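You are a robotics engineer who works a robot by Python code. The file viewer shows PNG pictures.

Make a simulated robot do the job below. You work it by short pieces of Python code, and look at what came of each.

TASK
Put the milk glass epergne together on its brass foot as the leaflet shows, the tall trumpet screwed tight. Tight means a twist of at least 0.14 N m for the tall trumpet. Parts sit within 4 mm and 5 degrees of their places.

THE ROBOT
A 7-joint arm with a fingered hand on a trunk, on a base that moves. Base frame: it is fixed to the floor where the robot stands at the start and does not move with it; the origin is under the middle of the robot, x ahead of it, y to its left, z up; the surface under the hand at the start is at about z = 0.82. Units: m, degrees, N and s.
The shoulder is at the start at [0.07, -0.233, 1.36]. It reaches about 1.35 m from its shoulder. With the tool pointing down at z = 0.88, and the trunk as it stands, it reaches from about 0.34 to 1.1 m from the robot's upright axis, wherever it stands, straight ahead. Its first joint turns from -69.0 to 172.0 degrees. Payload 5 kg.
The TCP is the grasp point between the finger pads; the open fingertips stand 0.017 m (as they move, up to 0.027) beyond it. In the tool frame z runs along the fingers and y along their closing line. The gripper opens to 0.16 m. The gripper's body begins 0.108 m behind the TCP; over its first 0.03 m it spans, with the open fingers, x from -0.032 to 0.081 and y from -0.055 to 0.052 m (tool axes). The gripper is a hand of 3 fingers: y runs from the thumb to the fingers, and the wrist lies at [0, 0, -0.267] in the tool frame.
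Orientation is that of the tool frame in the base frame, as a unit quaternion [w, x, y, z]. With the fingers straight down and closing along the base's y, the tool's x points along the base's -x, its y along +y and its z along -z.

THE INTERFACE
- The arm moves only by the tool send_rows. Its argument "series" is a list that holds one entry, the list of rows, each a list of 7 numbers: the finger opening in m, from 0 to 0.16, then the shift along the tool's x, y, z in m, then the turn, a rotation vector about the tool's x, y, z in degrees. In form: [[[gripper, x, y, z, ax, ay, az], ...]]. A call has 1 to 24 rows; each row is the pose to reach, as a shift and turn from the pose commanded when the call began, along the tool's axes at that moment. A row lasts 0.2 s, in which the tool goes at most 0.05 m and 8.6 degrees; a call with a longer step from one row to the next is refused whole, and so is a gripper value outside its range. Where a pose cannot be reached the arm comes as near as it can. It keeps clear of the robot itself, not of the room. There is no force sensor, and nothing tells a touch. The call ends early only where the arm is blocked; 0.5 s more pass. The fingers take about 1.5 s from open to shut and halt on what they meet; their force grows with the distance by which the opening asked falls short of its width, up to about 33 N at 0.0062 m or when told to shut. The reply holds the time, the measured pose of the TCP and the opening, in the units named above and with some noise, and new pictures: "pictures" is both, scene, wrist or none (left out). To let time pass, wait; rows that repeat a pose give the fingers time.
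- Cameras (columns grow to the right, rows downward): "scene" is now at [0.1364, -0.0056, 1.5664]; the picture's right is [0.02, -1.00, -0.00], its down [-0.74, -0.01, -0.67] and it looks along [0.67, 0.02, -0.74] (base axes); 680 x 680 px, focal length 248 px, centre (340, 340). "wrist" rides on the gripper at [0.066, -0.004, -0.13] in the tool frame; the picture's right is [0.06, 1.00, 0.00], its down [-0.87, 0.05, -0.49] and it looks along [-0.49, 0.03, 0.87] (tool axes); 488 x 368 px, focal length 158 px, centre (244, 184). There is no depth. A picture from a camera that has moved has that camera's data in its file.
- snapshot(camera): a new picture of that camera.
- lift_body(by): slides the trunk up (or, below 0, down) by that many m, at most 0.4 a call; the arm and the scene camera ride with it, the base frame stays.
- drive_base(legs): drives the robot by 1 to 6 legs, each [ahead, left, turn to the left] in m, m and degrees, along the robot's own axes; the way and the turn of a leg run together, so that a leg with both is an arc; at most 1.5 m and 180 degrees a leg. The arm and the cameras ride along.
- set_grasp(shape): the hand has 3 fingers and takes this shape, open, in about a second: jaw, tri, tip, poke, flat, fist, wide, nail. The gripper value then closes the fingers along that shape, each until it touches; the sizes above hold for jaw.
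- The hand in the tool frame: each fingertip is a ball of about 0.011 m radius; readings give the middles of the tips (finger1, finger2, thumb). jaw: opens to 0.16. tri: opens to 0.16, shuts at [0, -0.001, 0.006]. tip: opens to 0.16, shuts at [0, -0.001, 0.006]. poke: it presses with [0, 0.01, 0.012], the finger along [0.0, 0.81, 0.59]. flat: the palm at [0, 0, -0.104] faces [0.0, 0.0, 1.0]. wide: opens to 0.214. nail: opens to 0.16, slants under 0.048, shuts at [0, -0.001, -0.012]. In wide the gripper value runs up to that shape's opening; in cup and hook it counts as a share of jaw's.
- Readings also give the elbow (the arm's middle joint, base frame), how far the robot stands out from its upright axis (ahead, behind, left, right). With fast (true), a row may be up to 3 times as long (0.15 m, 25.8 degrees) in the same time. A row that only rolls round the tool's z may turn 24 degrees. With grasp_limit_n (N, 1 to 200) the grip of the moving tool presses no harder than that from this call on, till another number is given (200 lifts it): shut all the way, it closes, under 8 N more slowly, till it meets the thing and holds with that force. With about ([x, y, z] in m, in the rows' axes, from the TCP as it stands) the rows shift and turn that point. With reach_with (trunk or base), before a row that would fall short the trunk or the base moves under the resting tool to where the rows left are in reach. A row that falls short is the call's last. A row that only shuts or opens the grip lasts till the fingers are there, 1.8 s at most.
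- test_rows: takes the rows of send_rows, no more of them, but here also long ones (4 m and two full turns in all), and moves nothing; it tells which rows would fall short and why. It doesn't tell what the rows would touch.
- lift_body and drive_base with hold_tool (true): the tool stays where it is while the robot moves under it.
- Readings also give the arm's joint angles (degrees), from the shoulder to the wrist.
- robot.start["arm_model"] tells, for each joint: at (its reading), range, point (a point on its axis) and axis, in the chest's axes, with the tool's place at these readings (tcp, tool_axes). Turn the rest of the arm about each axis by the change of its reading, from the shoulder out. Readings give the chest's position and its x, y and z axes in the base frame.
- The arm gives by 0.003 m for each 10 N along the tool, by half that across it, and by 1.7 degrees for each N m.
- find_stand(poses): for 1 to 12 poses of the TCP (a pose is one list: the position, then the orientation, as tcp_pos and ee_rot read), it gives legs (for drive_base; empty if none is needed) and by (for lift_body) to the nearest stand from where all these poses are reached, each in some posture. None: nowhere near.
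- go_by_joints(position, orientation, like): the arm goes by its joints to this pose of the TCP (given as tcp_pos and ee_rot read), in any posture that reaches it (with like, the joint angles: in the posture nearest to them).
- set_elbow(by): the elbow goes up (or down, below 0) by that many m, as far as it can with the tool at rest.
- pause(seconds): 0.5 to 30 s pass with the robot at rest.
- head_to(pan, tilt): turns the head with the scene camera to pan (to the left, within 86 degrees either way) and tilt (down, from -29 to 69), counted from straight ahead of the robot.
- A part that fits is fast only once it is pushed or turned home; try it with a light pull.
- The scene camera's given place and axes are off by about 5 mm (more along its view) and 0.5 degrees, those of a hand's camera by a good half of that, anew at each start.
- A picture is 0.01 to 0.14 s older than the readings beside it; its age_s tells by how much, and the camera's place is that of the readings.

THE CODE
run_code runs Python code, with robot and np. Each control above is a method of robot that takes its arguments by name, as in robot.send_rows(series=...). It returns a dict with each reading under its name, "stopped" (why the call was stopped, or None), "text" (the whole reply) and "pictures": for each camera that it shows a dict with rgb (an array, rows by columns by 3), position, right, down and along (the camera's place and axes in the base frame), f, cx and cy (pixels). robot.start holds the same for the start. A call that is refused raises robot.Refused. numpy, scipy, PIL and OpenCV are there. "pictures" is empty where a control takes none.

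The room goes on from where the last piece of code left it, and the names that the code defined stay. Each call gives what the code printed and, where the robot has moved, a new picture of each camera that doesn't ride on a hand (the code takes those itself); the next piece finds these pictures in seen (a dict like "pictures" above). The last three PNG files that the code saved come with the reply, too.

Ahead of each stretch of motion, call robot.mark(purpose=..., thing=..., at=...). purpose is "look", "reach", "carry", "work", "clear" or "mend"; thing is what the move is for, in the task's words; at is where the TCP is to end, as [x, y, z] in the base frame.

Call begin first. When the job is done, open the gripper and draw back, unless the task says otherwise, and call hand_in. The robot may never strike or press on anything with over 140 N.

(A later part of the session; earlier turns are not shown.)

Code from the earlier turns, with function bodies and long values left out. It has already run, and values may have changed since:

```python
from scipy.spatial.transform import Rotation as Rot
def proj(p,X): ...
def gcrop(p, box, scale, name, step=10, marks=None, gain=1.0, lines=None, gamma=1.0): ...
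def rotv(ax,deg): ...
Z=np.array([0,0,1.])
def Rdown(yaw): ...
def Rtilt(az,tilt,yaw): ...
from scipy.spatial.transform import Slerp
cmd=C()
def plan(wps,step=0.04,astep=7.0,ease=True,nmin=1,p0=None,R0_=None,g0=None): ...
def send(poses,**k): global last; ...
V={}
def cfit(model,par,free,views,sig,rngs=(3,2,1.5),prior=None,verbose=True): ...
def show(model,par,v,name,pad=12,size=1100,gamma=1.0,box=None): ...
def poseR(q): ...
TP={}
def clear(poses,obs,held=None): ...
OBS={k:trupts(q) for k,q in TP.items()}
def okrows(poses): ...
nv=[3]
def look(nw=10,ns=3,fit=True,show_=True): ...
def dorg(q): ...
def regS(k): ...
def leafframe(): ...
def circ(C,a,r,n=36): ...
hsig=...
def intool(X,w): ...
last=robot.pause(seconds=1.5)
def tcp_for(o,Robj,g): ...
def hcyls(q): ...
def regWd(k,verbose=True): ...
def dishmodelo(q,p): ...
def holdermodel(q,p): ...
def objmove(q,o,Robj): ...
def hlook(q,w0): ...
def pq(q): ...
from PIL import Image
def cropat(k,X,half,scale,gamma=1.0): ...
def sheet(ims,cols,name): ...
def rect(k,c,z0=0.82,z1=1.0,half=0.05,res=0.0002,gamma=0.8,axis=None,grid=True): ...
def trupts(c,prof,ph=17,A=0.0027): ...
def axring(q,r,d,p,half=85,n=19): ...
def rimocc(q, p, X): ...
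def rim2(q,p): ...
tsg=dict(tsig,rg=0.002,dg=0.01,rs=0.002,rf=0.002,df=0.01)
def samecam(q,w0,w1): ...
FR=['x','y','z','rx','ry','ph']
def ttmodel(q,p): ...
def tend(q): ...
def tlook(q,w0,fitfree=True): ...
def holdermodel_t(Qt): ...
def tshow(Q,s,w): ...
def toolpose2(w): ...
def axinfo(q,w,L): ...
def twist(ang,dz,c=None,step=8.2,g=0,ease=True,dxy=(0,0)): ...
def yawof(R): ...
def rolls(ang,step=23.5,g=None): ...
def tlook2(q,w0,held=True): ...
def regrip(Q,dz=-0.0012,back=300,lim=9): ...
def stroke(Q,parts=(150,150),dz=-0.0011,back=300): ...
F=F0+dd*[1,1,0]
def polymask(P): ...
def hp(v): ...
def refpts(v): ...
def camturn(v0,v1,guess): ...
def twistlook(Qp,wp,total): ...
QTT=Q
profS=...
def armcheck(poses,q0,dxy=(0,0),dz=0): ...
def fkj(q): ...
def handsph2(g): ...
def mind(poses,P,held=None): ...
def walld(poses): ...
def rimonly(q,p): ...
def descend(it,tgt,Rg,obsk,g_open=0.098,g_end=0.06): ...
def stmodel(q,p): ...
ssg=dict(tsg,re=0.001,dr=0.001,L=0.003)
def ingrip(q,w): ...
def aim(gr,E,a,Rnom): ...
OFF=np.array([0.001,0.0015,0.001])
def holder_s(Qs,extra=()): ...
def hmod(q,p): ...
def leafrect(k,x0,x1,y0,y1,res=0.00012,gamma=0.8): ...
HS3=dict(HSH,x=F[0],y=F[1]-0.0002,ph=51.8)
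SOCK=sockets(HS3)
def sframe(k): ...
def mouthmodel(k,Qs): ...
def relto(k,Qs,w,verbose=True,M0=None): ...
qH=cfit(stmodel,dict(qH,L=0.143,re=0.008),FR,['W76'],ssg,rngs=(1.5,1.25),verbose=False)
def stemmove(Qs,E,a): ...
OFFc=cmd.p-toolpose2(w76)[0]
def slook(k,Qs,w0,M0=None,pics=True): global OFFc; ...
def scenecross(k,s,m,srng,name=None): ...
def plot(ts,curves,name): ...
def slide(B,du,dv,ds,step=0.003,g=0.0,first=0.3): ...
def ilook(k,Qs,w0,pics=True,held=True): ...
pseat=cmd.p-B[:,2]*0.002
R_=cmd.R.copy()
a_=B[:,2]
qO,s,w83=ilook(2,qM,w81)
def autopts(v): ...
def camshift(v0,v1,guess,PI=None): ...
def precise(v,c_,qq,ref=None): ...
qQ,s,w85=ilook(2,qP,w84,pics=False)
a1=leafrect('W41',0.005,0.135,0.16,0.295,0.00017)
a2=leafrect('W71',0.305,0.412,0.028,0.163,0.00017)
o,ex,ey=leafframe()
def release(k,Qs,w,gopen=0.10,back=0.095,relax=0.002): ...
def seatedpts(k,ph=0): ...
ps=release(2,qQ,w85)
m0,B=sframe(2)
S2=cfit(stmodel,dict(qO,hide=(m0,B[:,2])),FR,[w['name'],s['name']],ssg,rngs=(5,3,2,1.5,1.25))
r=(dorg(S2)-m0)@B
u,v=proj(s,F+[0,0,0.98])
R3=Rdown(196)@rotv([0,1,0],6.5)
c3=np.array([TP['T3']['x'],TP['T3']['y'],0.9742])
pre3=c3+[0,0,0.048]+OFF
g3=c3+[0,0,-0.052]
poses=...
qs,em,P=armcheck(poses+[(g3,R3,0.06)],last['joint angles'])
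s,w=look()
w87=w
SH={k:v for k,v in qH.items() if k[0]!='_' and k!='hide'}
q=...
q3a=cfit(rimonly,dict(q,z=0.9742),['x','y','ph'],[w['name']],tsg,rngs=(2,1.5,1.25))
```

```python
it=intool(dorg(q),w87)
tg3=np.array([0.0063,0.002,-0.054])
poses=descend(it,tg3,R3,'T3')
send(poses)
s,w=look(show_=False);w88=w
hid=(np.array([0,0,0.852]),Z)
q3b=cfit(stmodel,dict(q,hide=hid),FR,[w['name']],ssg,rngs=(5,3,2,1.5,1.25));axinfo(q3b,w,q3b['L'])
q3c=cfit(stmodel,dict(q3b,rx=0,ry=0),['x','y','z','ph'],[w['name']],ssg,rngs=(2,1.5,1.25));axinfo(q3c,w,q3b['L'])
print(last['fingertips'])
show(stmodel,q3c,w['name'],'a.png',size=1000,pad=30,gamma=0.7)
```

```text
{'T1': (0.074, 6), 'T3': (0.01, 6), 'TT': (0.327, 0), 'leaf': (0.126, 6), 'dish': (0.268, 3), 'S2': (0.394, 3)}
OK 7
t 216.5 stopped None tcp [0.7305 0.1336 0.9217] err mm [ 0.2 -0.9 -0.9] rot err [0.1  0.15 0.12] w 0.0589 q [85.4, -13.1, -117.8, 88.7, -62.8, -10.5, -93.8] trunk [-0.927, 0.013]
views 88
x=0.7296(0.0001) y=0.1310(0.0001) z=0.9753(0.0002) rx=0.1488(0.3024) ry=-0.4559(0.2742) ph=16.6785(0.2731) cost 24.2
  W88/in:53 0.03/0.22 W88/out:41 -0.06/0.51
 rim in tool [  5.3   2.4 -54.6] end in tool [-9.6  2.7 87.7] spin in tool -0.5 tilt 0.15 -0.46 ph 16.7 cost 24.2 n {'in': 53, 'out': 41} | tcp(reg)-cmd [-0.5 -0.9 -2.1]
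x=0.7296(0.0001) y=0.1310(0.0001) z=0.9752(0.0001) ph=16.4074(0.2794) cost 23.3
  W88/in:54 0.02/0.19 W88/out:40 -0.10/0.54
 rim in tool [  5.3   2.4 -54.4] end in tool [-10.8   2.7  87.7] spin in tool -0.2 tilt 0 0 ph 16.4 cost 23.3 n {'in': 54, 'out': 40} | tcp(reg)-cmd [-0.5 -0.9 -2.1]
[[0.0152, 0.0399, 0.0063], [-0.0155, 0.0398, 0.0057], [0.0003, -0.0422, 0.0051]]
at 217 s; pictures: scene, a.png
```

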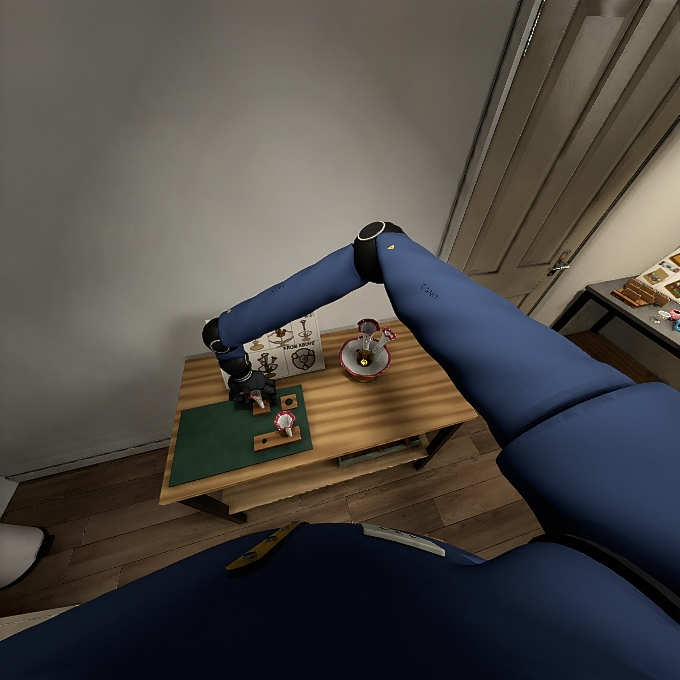

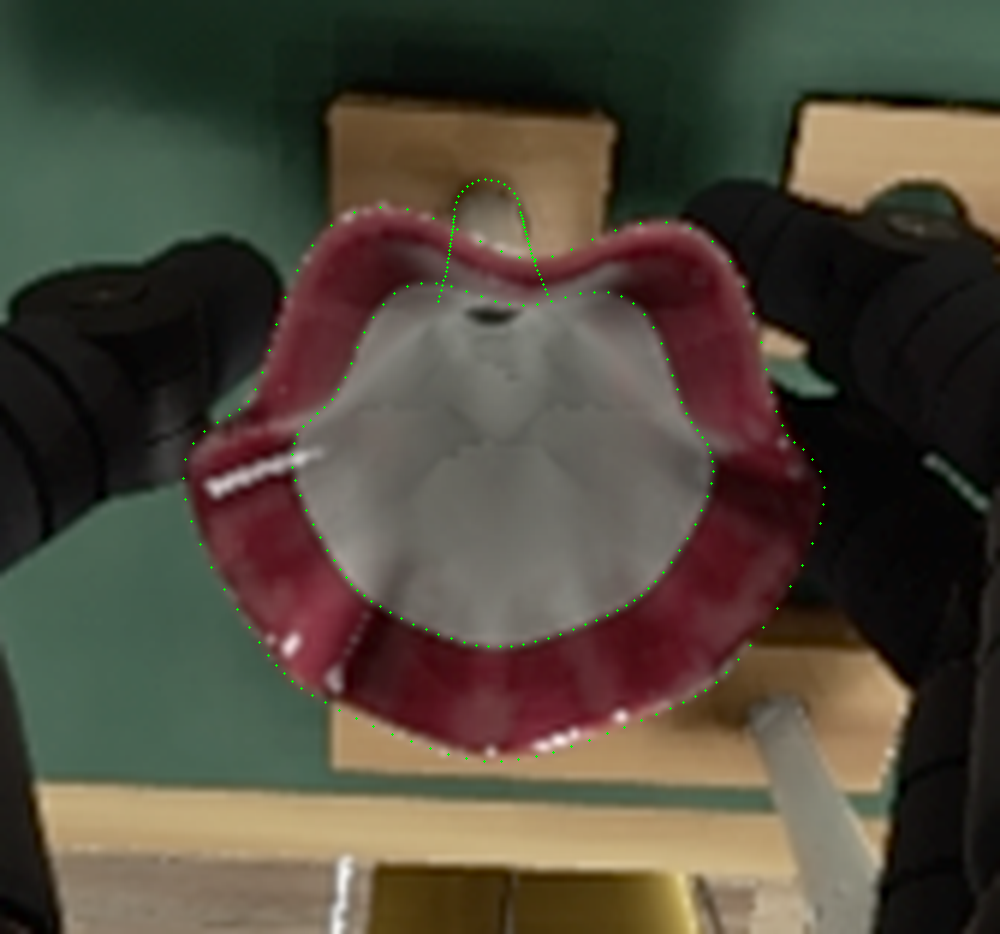

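```python
p1=cmd.p+cmd.R@np.array([-0.0009,0.0003,0])
send([(p1,cmd.R,0.04),(p1,cmd.R,0.0)],grasp_limit_n=14)
print(last['fingertips'])
s,w=look(show_=False);w89=w
q3d=cfit(stmodel,samecam(q3c,w88,w),FR,[w['name']],ssg,rngs=(5,3,2,1.5,1.25),verbose=False);axinfo(q3d,w,q3d['L'])
ft=np.array(last['fingertips'])
if abs(ft[0,1]-ft[1,1])<0.008 and last['width']>0.01:
    m52,a52=SOCK[0]
    robot.mark(purpose='carry',thing='side trumpet',at=list(np.round(m52+a52*0.061,3)))
    p0=cmd.p.copy()
    send([(p0+[0,0,z],cmd.R,0.0) for z in (0.003,0.008,0.015,0.023,0.033,0.046,0.058,0.064)],grasp_limit_n=16)
    s,w=look(show_=False);w90=w
    q3e=cfit(stmodel,dict(samecam(q3d,w89,w),hide=None),FR,[w['name']],ssg,rngs=(5,3,2,1.5,1.25),verbose=False);axinfo(q3e,w,q3e['L']);print(last['fingertips'])
    show(stmodel,q3e,w['name'],'a.png',size=1000,pad=30,gamma=0.7)
```

```text
t 218.8 stopped None tcp [0.7291 0.1317 0.9204] err mm [-0.4 -2.3 -2.1] rot err [0.1  0.15 0.12] w 0.0131 q [85.4, -13.1, -117.8, 89.0, -62.8, -10.7, -93.7] trunk [-0.927, 0.013]
[[0.0152, 0.0173, 0.0072], [-0.015, 0.0154, 0.0063], [0.0001, -0.019, 0.004]]
views 89
 rim in tool [  6.9   3.9 -55.3] end in tool [-11.2   1.8  86.6] spin in tool 1.6 tilt 0.64 0.95 ph 14.7 cost 10.0 n {'in': 40, 'out': 28} | tcp(reg)-cmd [-1.7 -2.  -1.7]
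t 220.8 stopped None tcp [0.7281 0.1306 0.9853] err mm [-1.4 -3.4 -1.2] rot err [0.1  0.15 0.12] w 0.0134 q [89.7, -12.0, -113.9, 93.1, -66.1, -8.2, -91.0] trunk [-0.927, 0.013]
views 90
 rim in tool [  6.    5.1 -56. ] end in tool [-7.5  0.9 86.3] spin in tool 1.5 tilt 2.05 -0.57 ph 14.7 cost 26.6 n {'in': 40, 'out': 45, 'e': 8} | tcp(reg)-cmd [-1.3 -2.  -2.4]
[[0.0149, 0.0178, 0.0061], [-0.015, 0.0154, 0.0063], [-0.0005, -0.0178, 0.0038]]
at 221 s; pictures: scene, a.png
```

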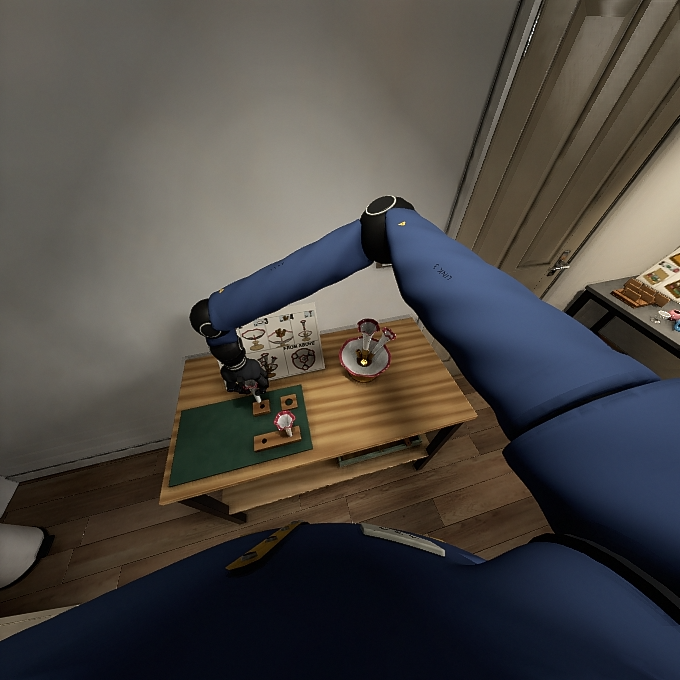

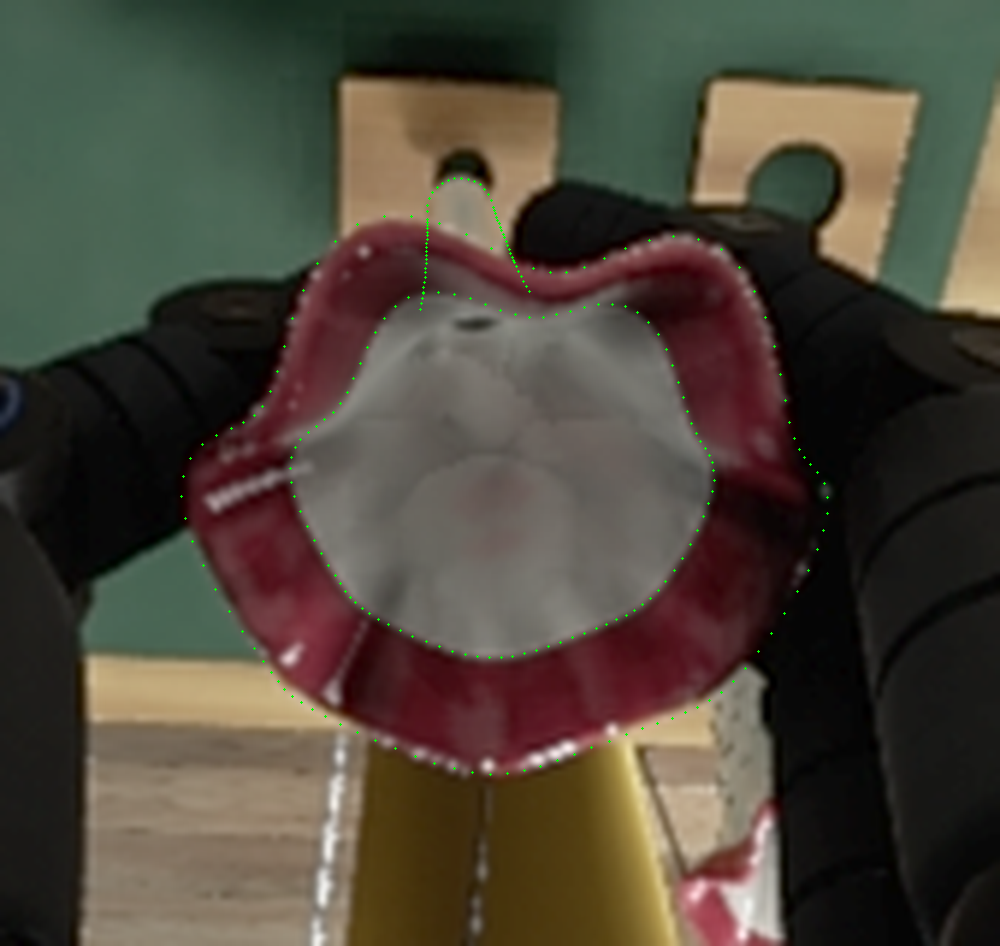

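```python
gr=ingrip(q3e,w90);m0,B=sframe(0);a=B[:,2]
Rn=Rtilt(51.8,23,222)
pE,RE=aim(gr,m0+a*0.012+OFF,a,Rn)
print(pE,np.degrees(np.arccos(-RE[2,2])))
sl=Slerp([0,1],Rot.from_matrix([cmd.R,RE]))
poses=plan([(np.array([0.765,0.075,1.04]),sl(0.15).as_matrix(),0),(np.array([0.86,-0.075,1.085]),sl(0.55).as_matrix(),0),(pE+a*0.05+[-0.02,0.012,0.003],sl(0.93).as_matrix(),0),(pE+a*0.025,RE,0),(pE,RE,0)],step=0.036,astep=6)
e_,z_=gr
held3=np.array([tuple(e_+z_*d)+(r,) for d,r in((0.006,0.009),(0.025,0.009),(0.045,0.01),(0.065,0.011),(0.138,0.036))])
OB={k:v for k,v in OBS.items() if k!='T3'}
clear(poses,OB,held3);print('wall',walld(poses),'leaf',mind(poses,OBS['leaf']));print(okrows(poses),len(poses))
ins=[(pE-a*x,RE,0.016) for x in (0.015,0.03,0.042)]+[(pE+a*x,RE,0.1) for x in (-0.04,0,0.05)]
qs,em,P=armcheck(poses+ins,last['joint angles']);print(em);print(np.round(qs[::3]));print(np.round(qs[-7:]));print('wall',walld(ins),'leaf',mind(ins,OBS['leaf']),'TT',mind(ins,OBS['TT']),'dish',mind(ins,OBS['dish']))
print(okrows(poses[2::2]+ins))
for p,R,g in poses[-7:]: print(np.round((p+R@e_-m0)@B*1000))
```

```text
[ 0.9799 -0.1975  1.0191] 23.574240929104974
{'T1': (0.095, 0), 'TT': (0.026, 14), 'leaf': (0.045, 14), 'dish': (0.038, 14), 'S2': (0.057, 14)}
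wall 0.052319472308996584 leaf 0.04497538633914917
OK 15
7.833635170487915e-05
[[  91.  -10. -113.   94.  -66.   -6.  -93.]
 [  97.   -4. -114.   95.  -67.    4. -103.]
 [ 102.    0. -119.   93.  -67.   14. -117.]
 [ 104.   -1. -128.   82.  -69.   25. -136.]
 [ 101.   -7. -140.   65.  -71.   36. -156.]
 [  98.   -6. -140.   66.  -70.   32. -156.]
 [  96.   -5. -140.   66.  -70.   30. -156.]]
[[  99.   -7. -141.   65.  -70.   34. -157.]
 [  98.   -6. -140.   66.  -70.   32. -156.]
 [  97.   -5. -140.   66.  -69.   31. -156.]
 [  96.   -5. -140.   66.  -69.   30. -156.]
 [  96.   -5. -140.   66.  -70.   30. -156.]
 [  98.   -6. -139.   65.  -71.   33. -157.]
 [ 101.   -8. -140.   62.  -73.   37. -159.]]
wall 0.039225022678933685 leaf 0.04497538633914916 TT 0.022524261094844168 dish 0.024005176718529666
OK
[  4. 143.  82.]
[  3. 105.  79.]
[ 3. 68. 76.]
[ 2. 35. 69.]
[ 0.  7. 51.]
[ 1. -2. 27.]
[ 1.  0. 14.]
at 221 s; pictures: scene
```

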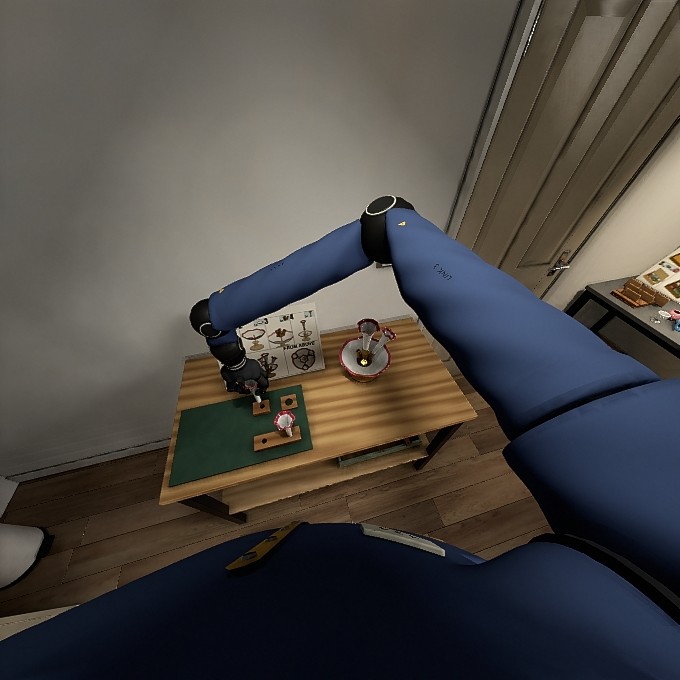

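```python
send(poses)
q3f,s,w91,M,m,e,zl=slook(0,q3e,w90)
gcrop(w91,(0,0,488,368),2.5,'w.png',step=0,gamma=0.8)
```

```text
t 224.4 stopped None tcp [ 0.9803 -0.2005  1.0186] err mm [ 0.4 -3.  -0.5] rot err [-0.12 -0.06  0.31] w 0.0133 q [97.9, -5.4, -136.8, 65.0, -74.1, 30.5, -158.2] trunk [-0.927, 0.013]
views 91
regW 91 [-0.6 -1.2  1.6] dish ph 41.7 n 102 21.6
 rim in tool [  5.4   5.8 -55.9] end in tool [-6.9  0.5 86.5] spin in tool 2.5 tilt -21.69 17.45 ph 39.7 cost 32.4 n {'in': 70, 'out': 55, 'e': 15} | tcp(reg)-cmd [-1.3 -2.9 -0.2]
  [[0.0149, 0.0178, 0.0061], [-0.015, 0.0154, 0.0063], [-0.0005, -0.0178, 0.0038]]
u=0.0009(0.0003) v=-0.0021(0.0004) s=-0.0000(0.0005) cost 4.5
  W91/i:14 0.06/0.27 W91/o:9 -0.59/0.56
 end rel mouth (u,v,s) mm [-1.7  1.6 11.9] axis lean u,v deg [-0.67 -0.29] axis at mouth [-1.5  1.7] mouth shift [ 0.9 -2.1 -0. ]
at 224 s; pictures: scene, a.png, b.png, w.png
```

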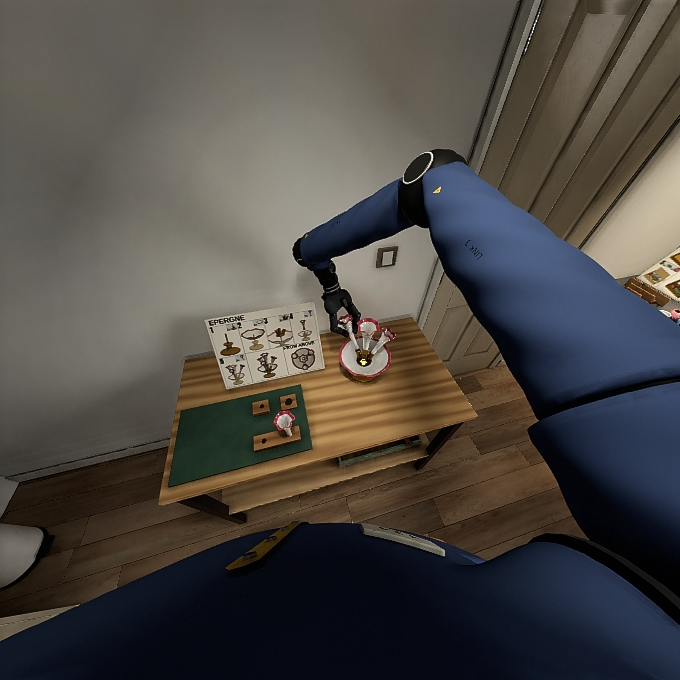

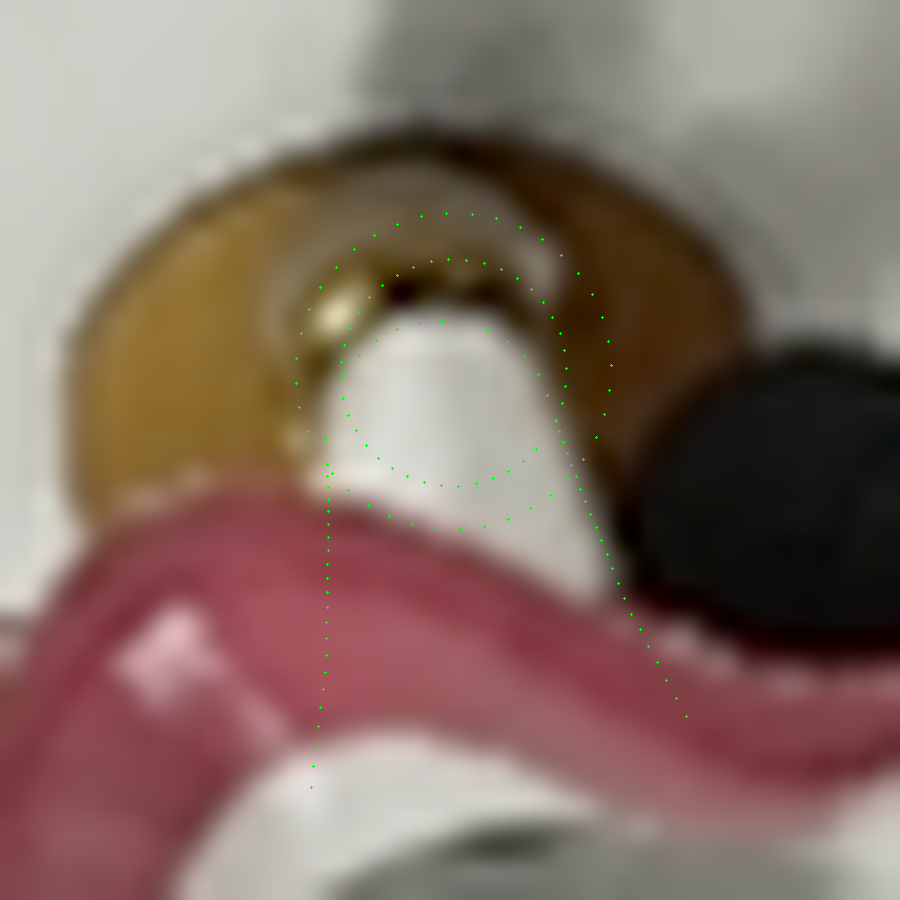

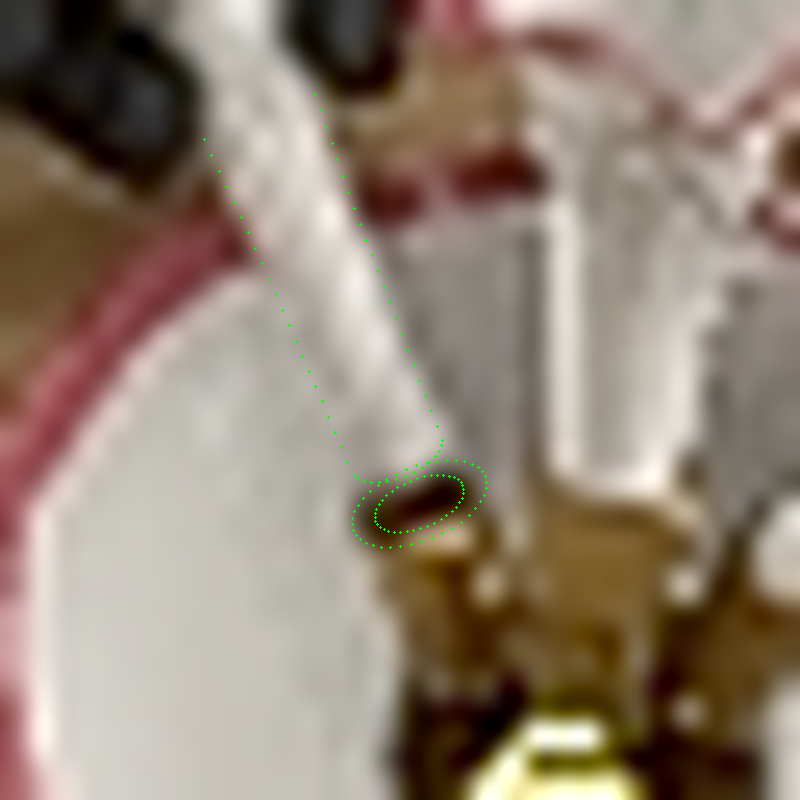

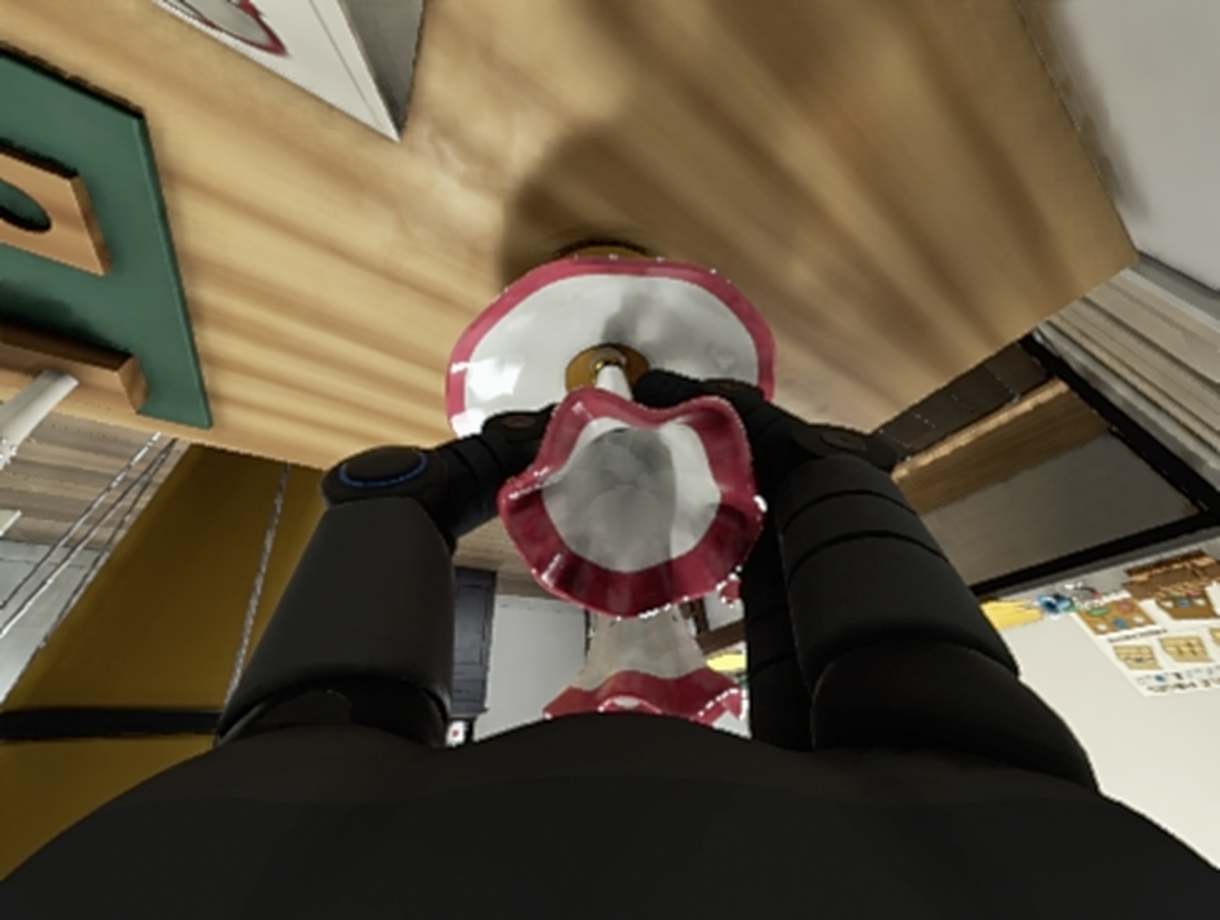

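```python
w91['Qs']=q3f;w91['Qt']=QTT;w91['Qothers']=[S2]
hh=cfit(hmod,dict(HS3),['x','y'],['W91'],hsig,rngs=(2,1.5,1.25));print('holder shift',((dorg(hh)-dorg(HS3))@B)*1000)
u,v=proj(w91,m0);box=(int(u-20),int(v-14),int(u+20),int(v+16))
gcrop(w91,box,20,'tmp.png',step=0,gamma=0.55);A1=Image.open('tmp.png').copy()
mm=lambda q_,p:[('a',circ(m0,a,0.0085,40)),('b',circ(m0,a,0.0113,40)),('c',circ(m0-a*0.028,a,0.011,40))]+stmodel(q3f,p)[2:]
show(mm,None,'W91','tmp.png',size=800,gamma=0.55,box=box);A2=Image.open('tmp.png').copy()
sheet([A1,A2],2,'a.png')
ts,out,nB=scenecross(0,s,m0,[(-0.02,-0.008),(-0.001,0.002),(0.017,0.03),(0.05,0.06)]);print('n in socket frame',np.round(nB,2))
plot(ts,[o[:,2] for o in out],'b.png')
for o in out:
    g=np.gradient(o[:,2]);i=np.argmax(np.abs(g)*((ts<-0.005)&(ts>-0.014)));j=np.argmax(np.abs(g)*((ts>0.005)&(ts<0.014)));print(round(ts[i]*1000,1),round(ts[j]*1000,1),'mid',round((ts[i]+ts[j])*500,2))
print('end rel nominal mouth',(dorg(q3f)-poseR(q3f)[:,2]*q3f['L']-m0)@B*1000)
```

```text
x=0.9289(0.0002) y=-0.2667(0.0002) cost 4.1
  W91/dn:23 -0.02/0.12 W91/i0:7 0.20/0.64 W91/o0:2 -0.13/0.18
holder shift [0.0303 0.9261 0.0164]
n in socket frame [0.62 0.78 0.  ]
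-12.0 10.5 mid -0.75
-10.5 10.5 mid 0.0
-9.0 5.5 mid -1.75
-9.5 7.0 mid -1.25
end rel nominal mouth [-0.728  -0.4504 11.9095]
at 224 s; pictures: tmp.png, a.png, b.png
```

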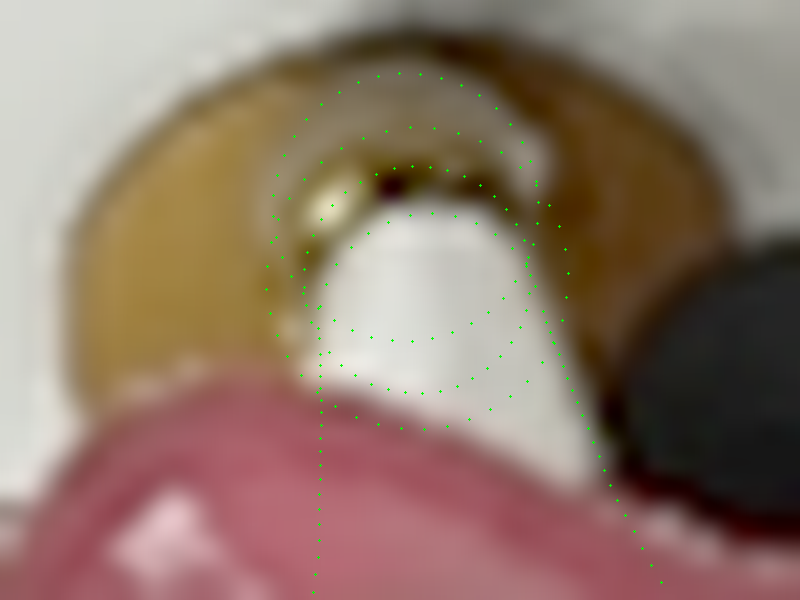

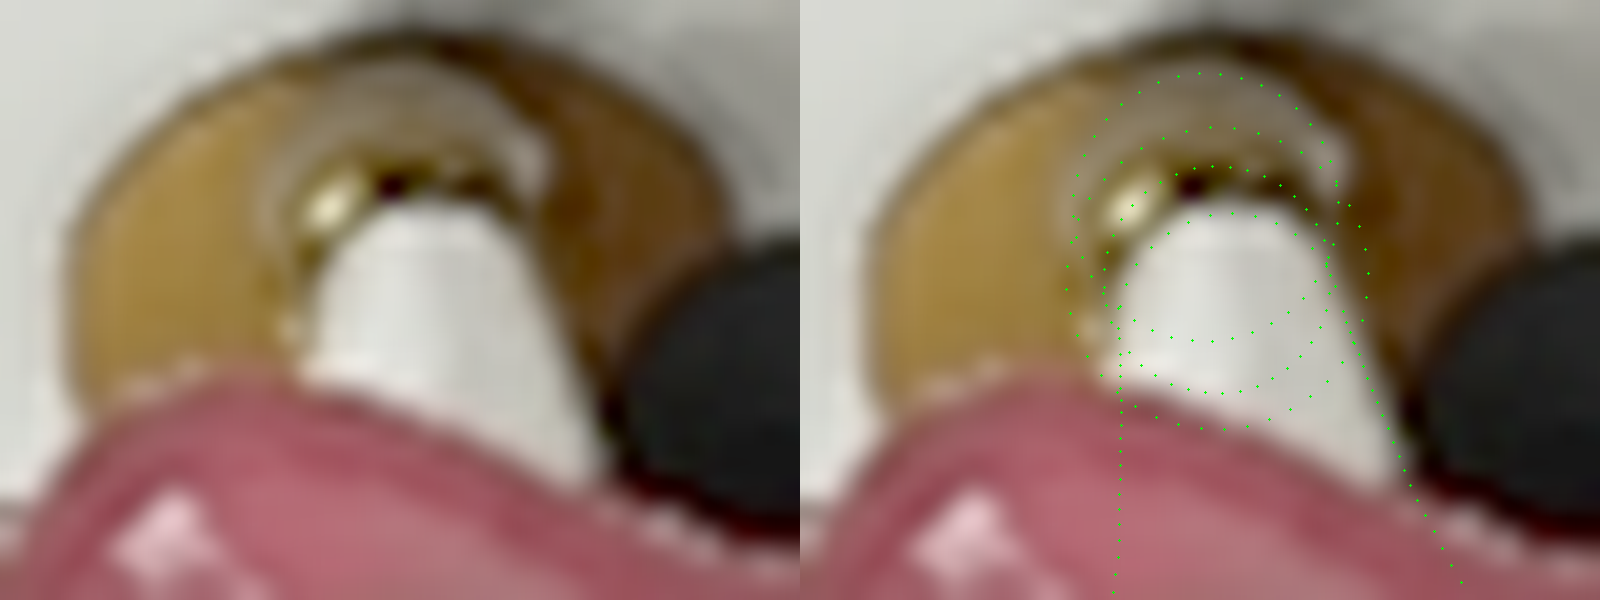

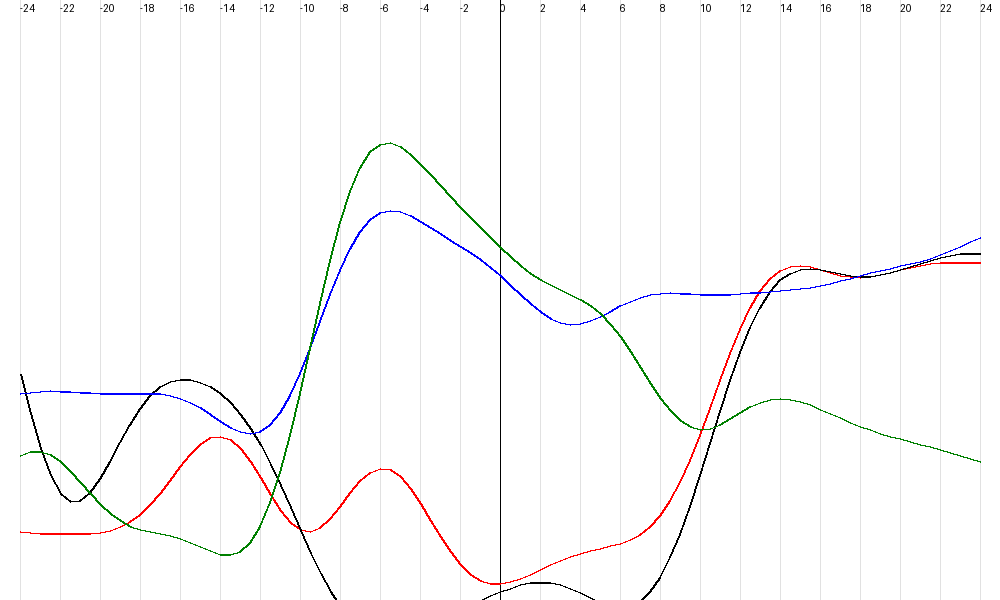

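```python
def enter(k,Qs,w,E_off,lean,depth):
    global OFFc
    m0,B=sframe(k);OFFc=cmd.p-toolpose2(w)[0];a=B[:,2];at=B@np.array([np.radians(lean[0]),np.radians(lean[1]),1]);at/=np.linalg.norm(at)
    s0=(dorg(Qs)-poseR(Qs)[:,2]*Qs['L']-m0)@a
    ps=[]
    for x in np.linspace(s0-0.003,-depth,int(np.ceil((s0-0.003+depth)/0.003))+1):
        p,R=stemmove(Qs,m0+B@np.array([E_off[0],E_off[1],x]),at);ps.append((p,R,0.0))
    return ps
ps=enter(0,q3f,w91,(-0.0001,0.0003),(0.3,0),0.006);print(okrows(ps),len(ps))
send(ps)
q3g,s,w92=ilook(0,q3f,w91)
```

```text
OK 6
t 226.7 stopped None tcp [ 0.9748 -0.2022  1.0017] err mm [ 0.  -0.1 -0.7] rot err [-0.23  0.28  0.24] w 0.0133 q [96.5, -6.1, -137.6, 64.0, -74.2, 30.4, -158.3] trunk [-0.927, 0.013]
views 92
regW 92 [-0.7 -0.5  1.3] dish ph 42.0 n 98 19.9
 rim in tool [  5.9   4.7 -55.6] end in tool [-10.1   1.6  86.5] spin in tool 2.9 tilt -24.51 18.49 ph 39.7 cost 30.2 n {'in': 70, 'out': 53} | tcp(reg)-cmd [-1.6 -0.7 -0.9]
  [[0.0149, 0.0178, 0.0061], [-0.015, 0.0154, 0.0063], [-0.0005, -0.0178, 0.0038]]
 rim rel mouth [  3.3   2.8 136.9] depth 6.1 lean [2.2 0.6] | tcp(reg)-cmd in socket axes [-1.   0.8 -1.5] reading [ 0.3 -0.1 -0.6]
at 227 s; pictures: scene, a.png, b.png
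```

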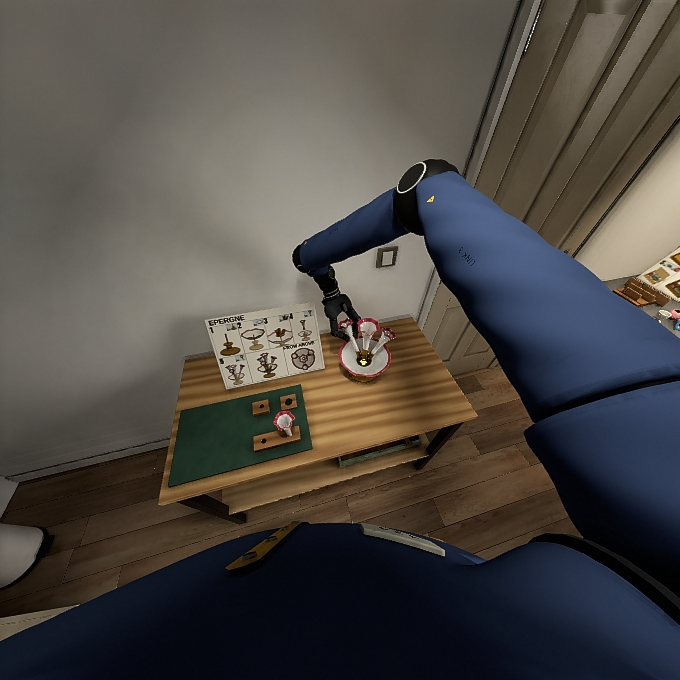

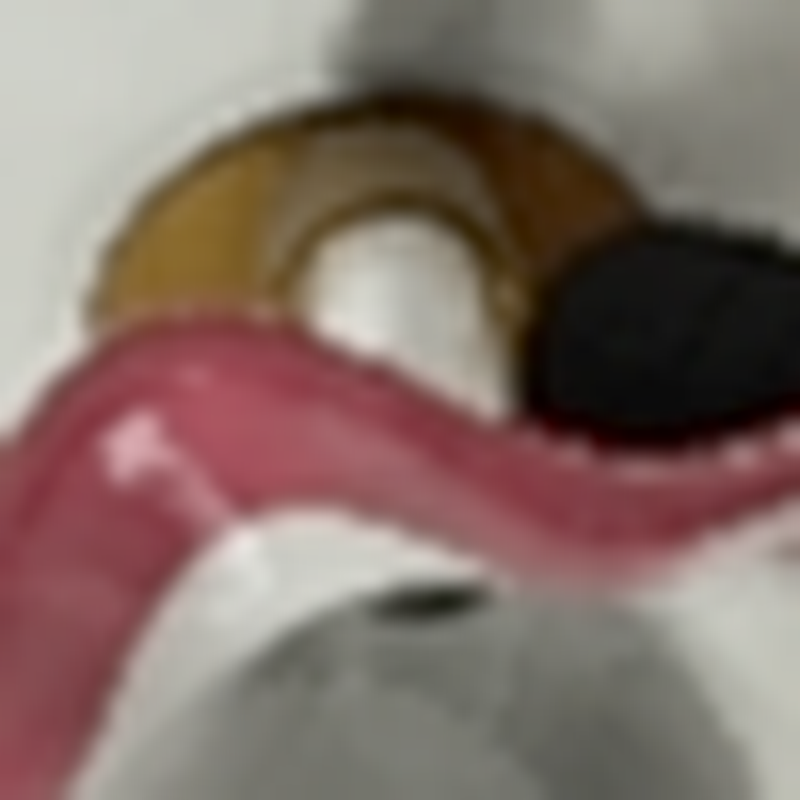

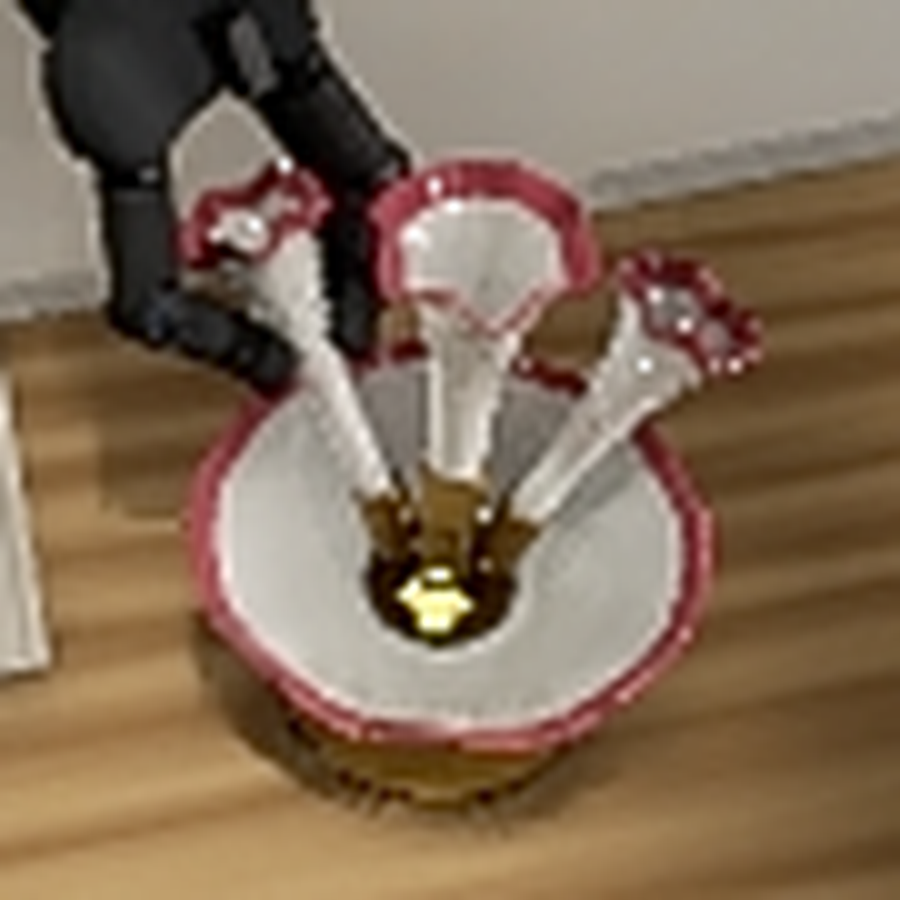

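```python
send(slide(B,-0.001,-0.0013,-0.018,first=0.35))
q3h,s,w93=ilook(0,q3g,w92)
```

```text
t 228.2 stopped None tcp [ 0.9693 -0.2113  0.9854] err mm [-0.6 -1.  -1.7] rot err [-0.12  0.32  0.22] w 0.0133 q [95.7, -5.3, -137.8, 64.8, -73.3, 29.2, -157.7] trunk [-0.927, 0.013]
views 93
regW 93 [-0.7 -1.8  0.1] dish ph 42.3 n 82 11.1
 rim in tool [  5.5   5.7 -55.7] end in tool [-8.9  0.3 86.5] spin in tool 2.9 tilt -23.23 18.68 ph 39.5 cost 24.9 n {'in': 73, 'out': 51} | tcp(reg)-cmd [-1.4 -1.7 -0.5]
  [[0.0149, 0.0178, 0.0061], [-0.015, 0.0154, 0.0063], [-0.0005, -0.0178, 0.0038]]
 rim rel mouth [  0.9  -0.3 119.1] depth 23.9 lean [ 1.31 -0.31] | tcp(reg)-cmd in socket axes [-1.7  0.  -1.5] reading [-0.2 -0.1 -2. ]
at 228 s; pictures: scene, a.png, b.png
```

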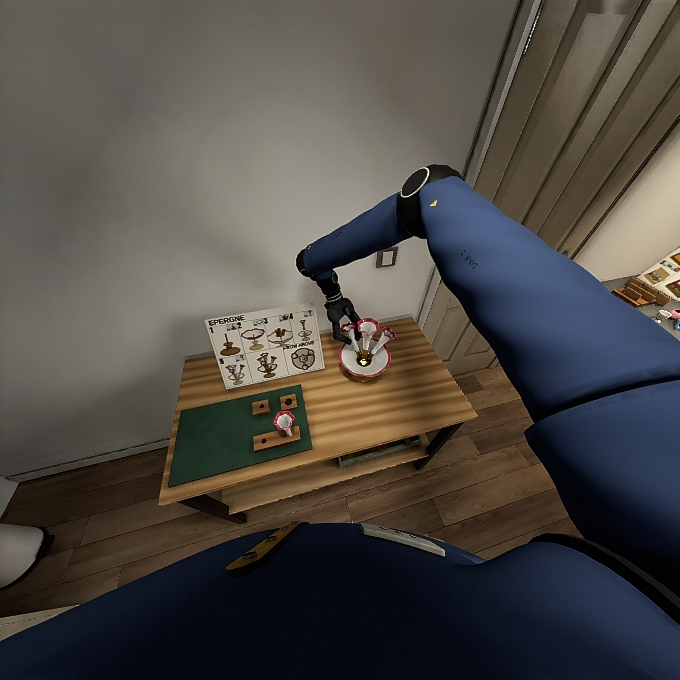

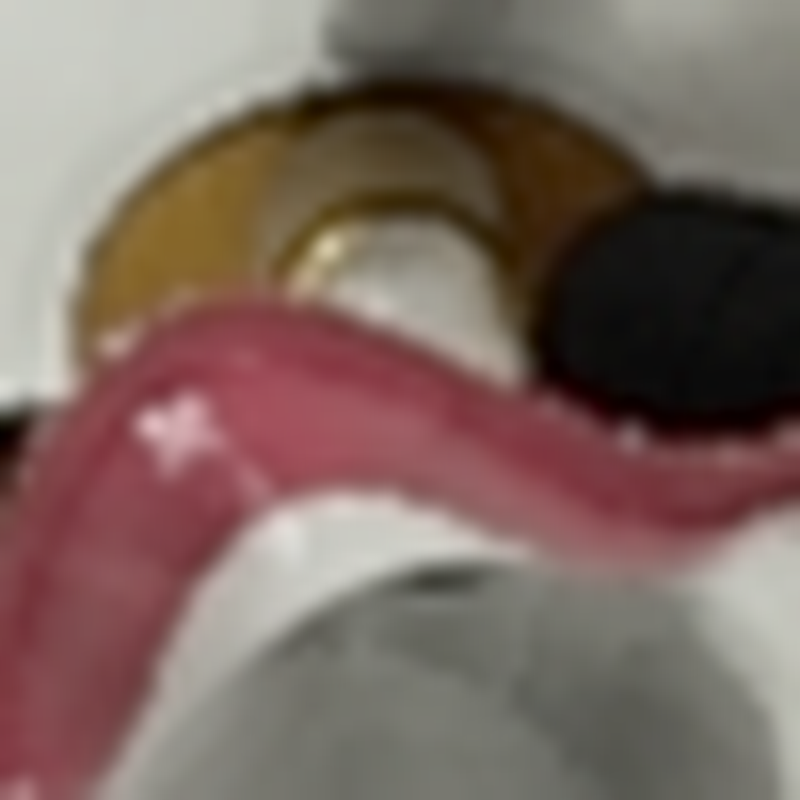

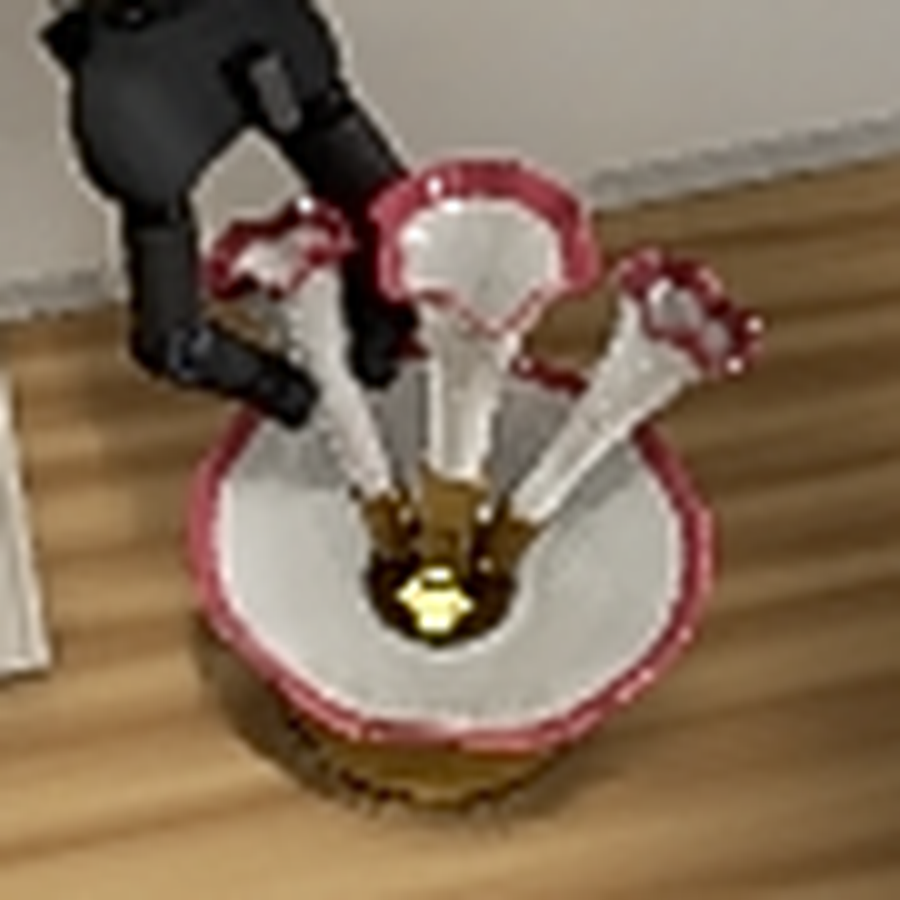

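```python
robot.mark(purpose='work',thing='side trumpet',at=list(np.round(cmd.p-B[:,2]*0.005,3)))
send(slide(B,0,0.0002,-0.0095,step=0.002))
q3i,s,w94=ilook(0,q3h,w93)
```

```text
t 229.6 stopped None tcp [ 0.9684 -0.2133  0.9817] err mm [1.4 0.5 3. ] rot err [0.1  0.01 0.1 ] w 0.0136 q [95.4, -5.0, -137.8, 65.2, -73.0, 28.7, -157.4] trunk [-0.927, 0.013]
views 94
regW 94 [-0.8 -1.5  0.9] dish ph 42.3 n 83 13.3
 rim in tool [  5.5   5.8 -56.9] end in tool [-9.2  0.5 85.3] spin in tool 2.7 tilt -23.3 18.56 ph 39.6 cost 24.8 n {'in': 68, 'out': 49} | tcp(reg)-cmd [-0.3 -0.3  3.2]
  [[0.0149, 0.0178, 0.0061], [-0.015, 0.0154, 0.0063], [-0.0003, -0.0167, 0.0036]]
 rim rel mouth [  0.5   0.  114.8] depth 28.2 lean [ 1.29 -0.17] | tcp(reg)-cmd in socket axes [-1.9  0.   2.6] reading [-0.3 -0.8  3.2]
at 230 s; pictures: scene, a.png, b.png
```

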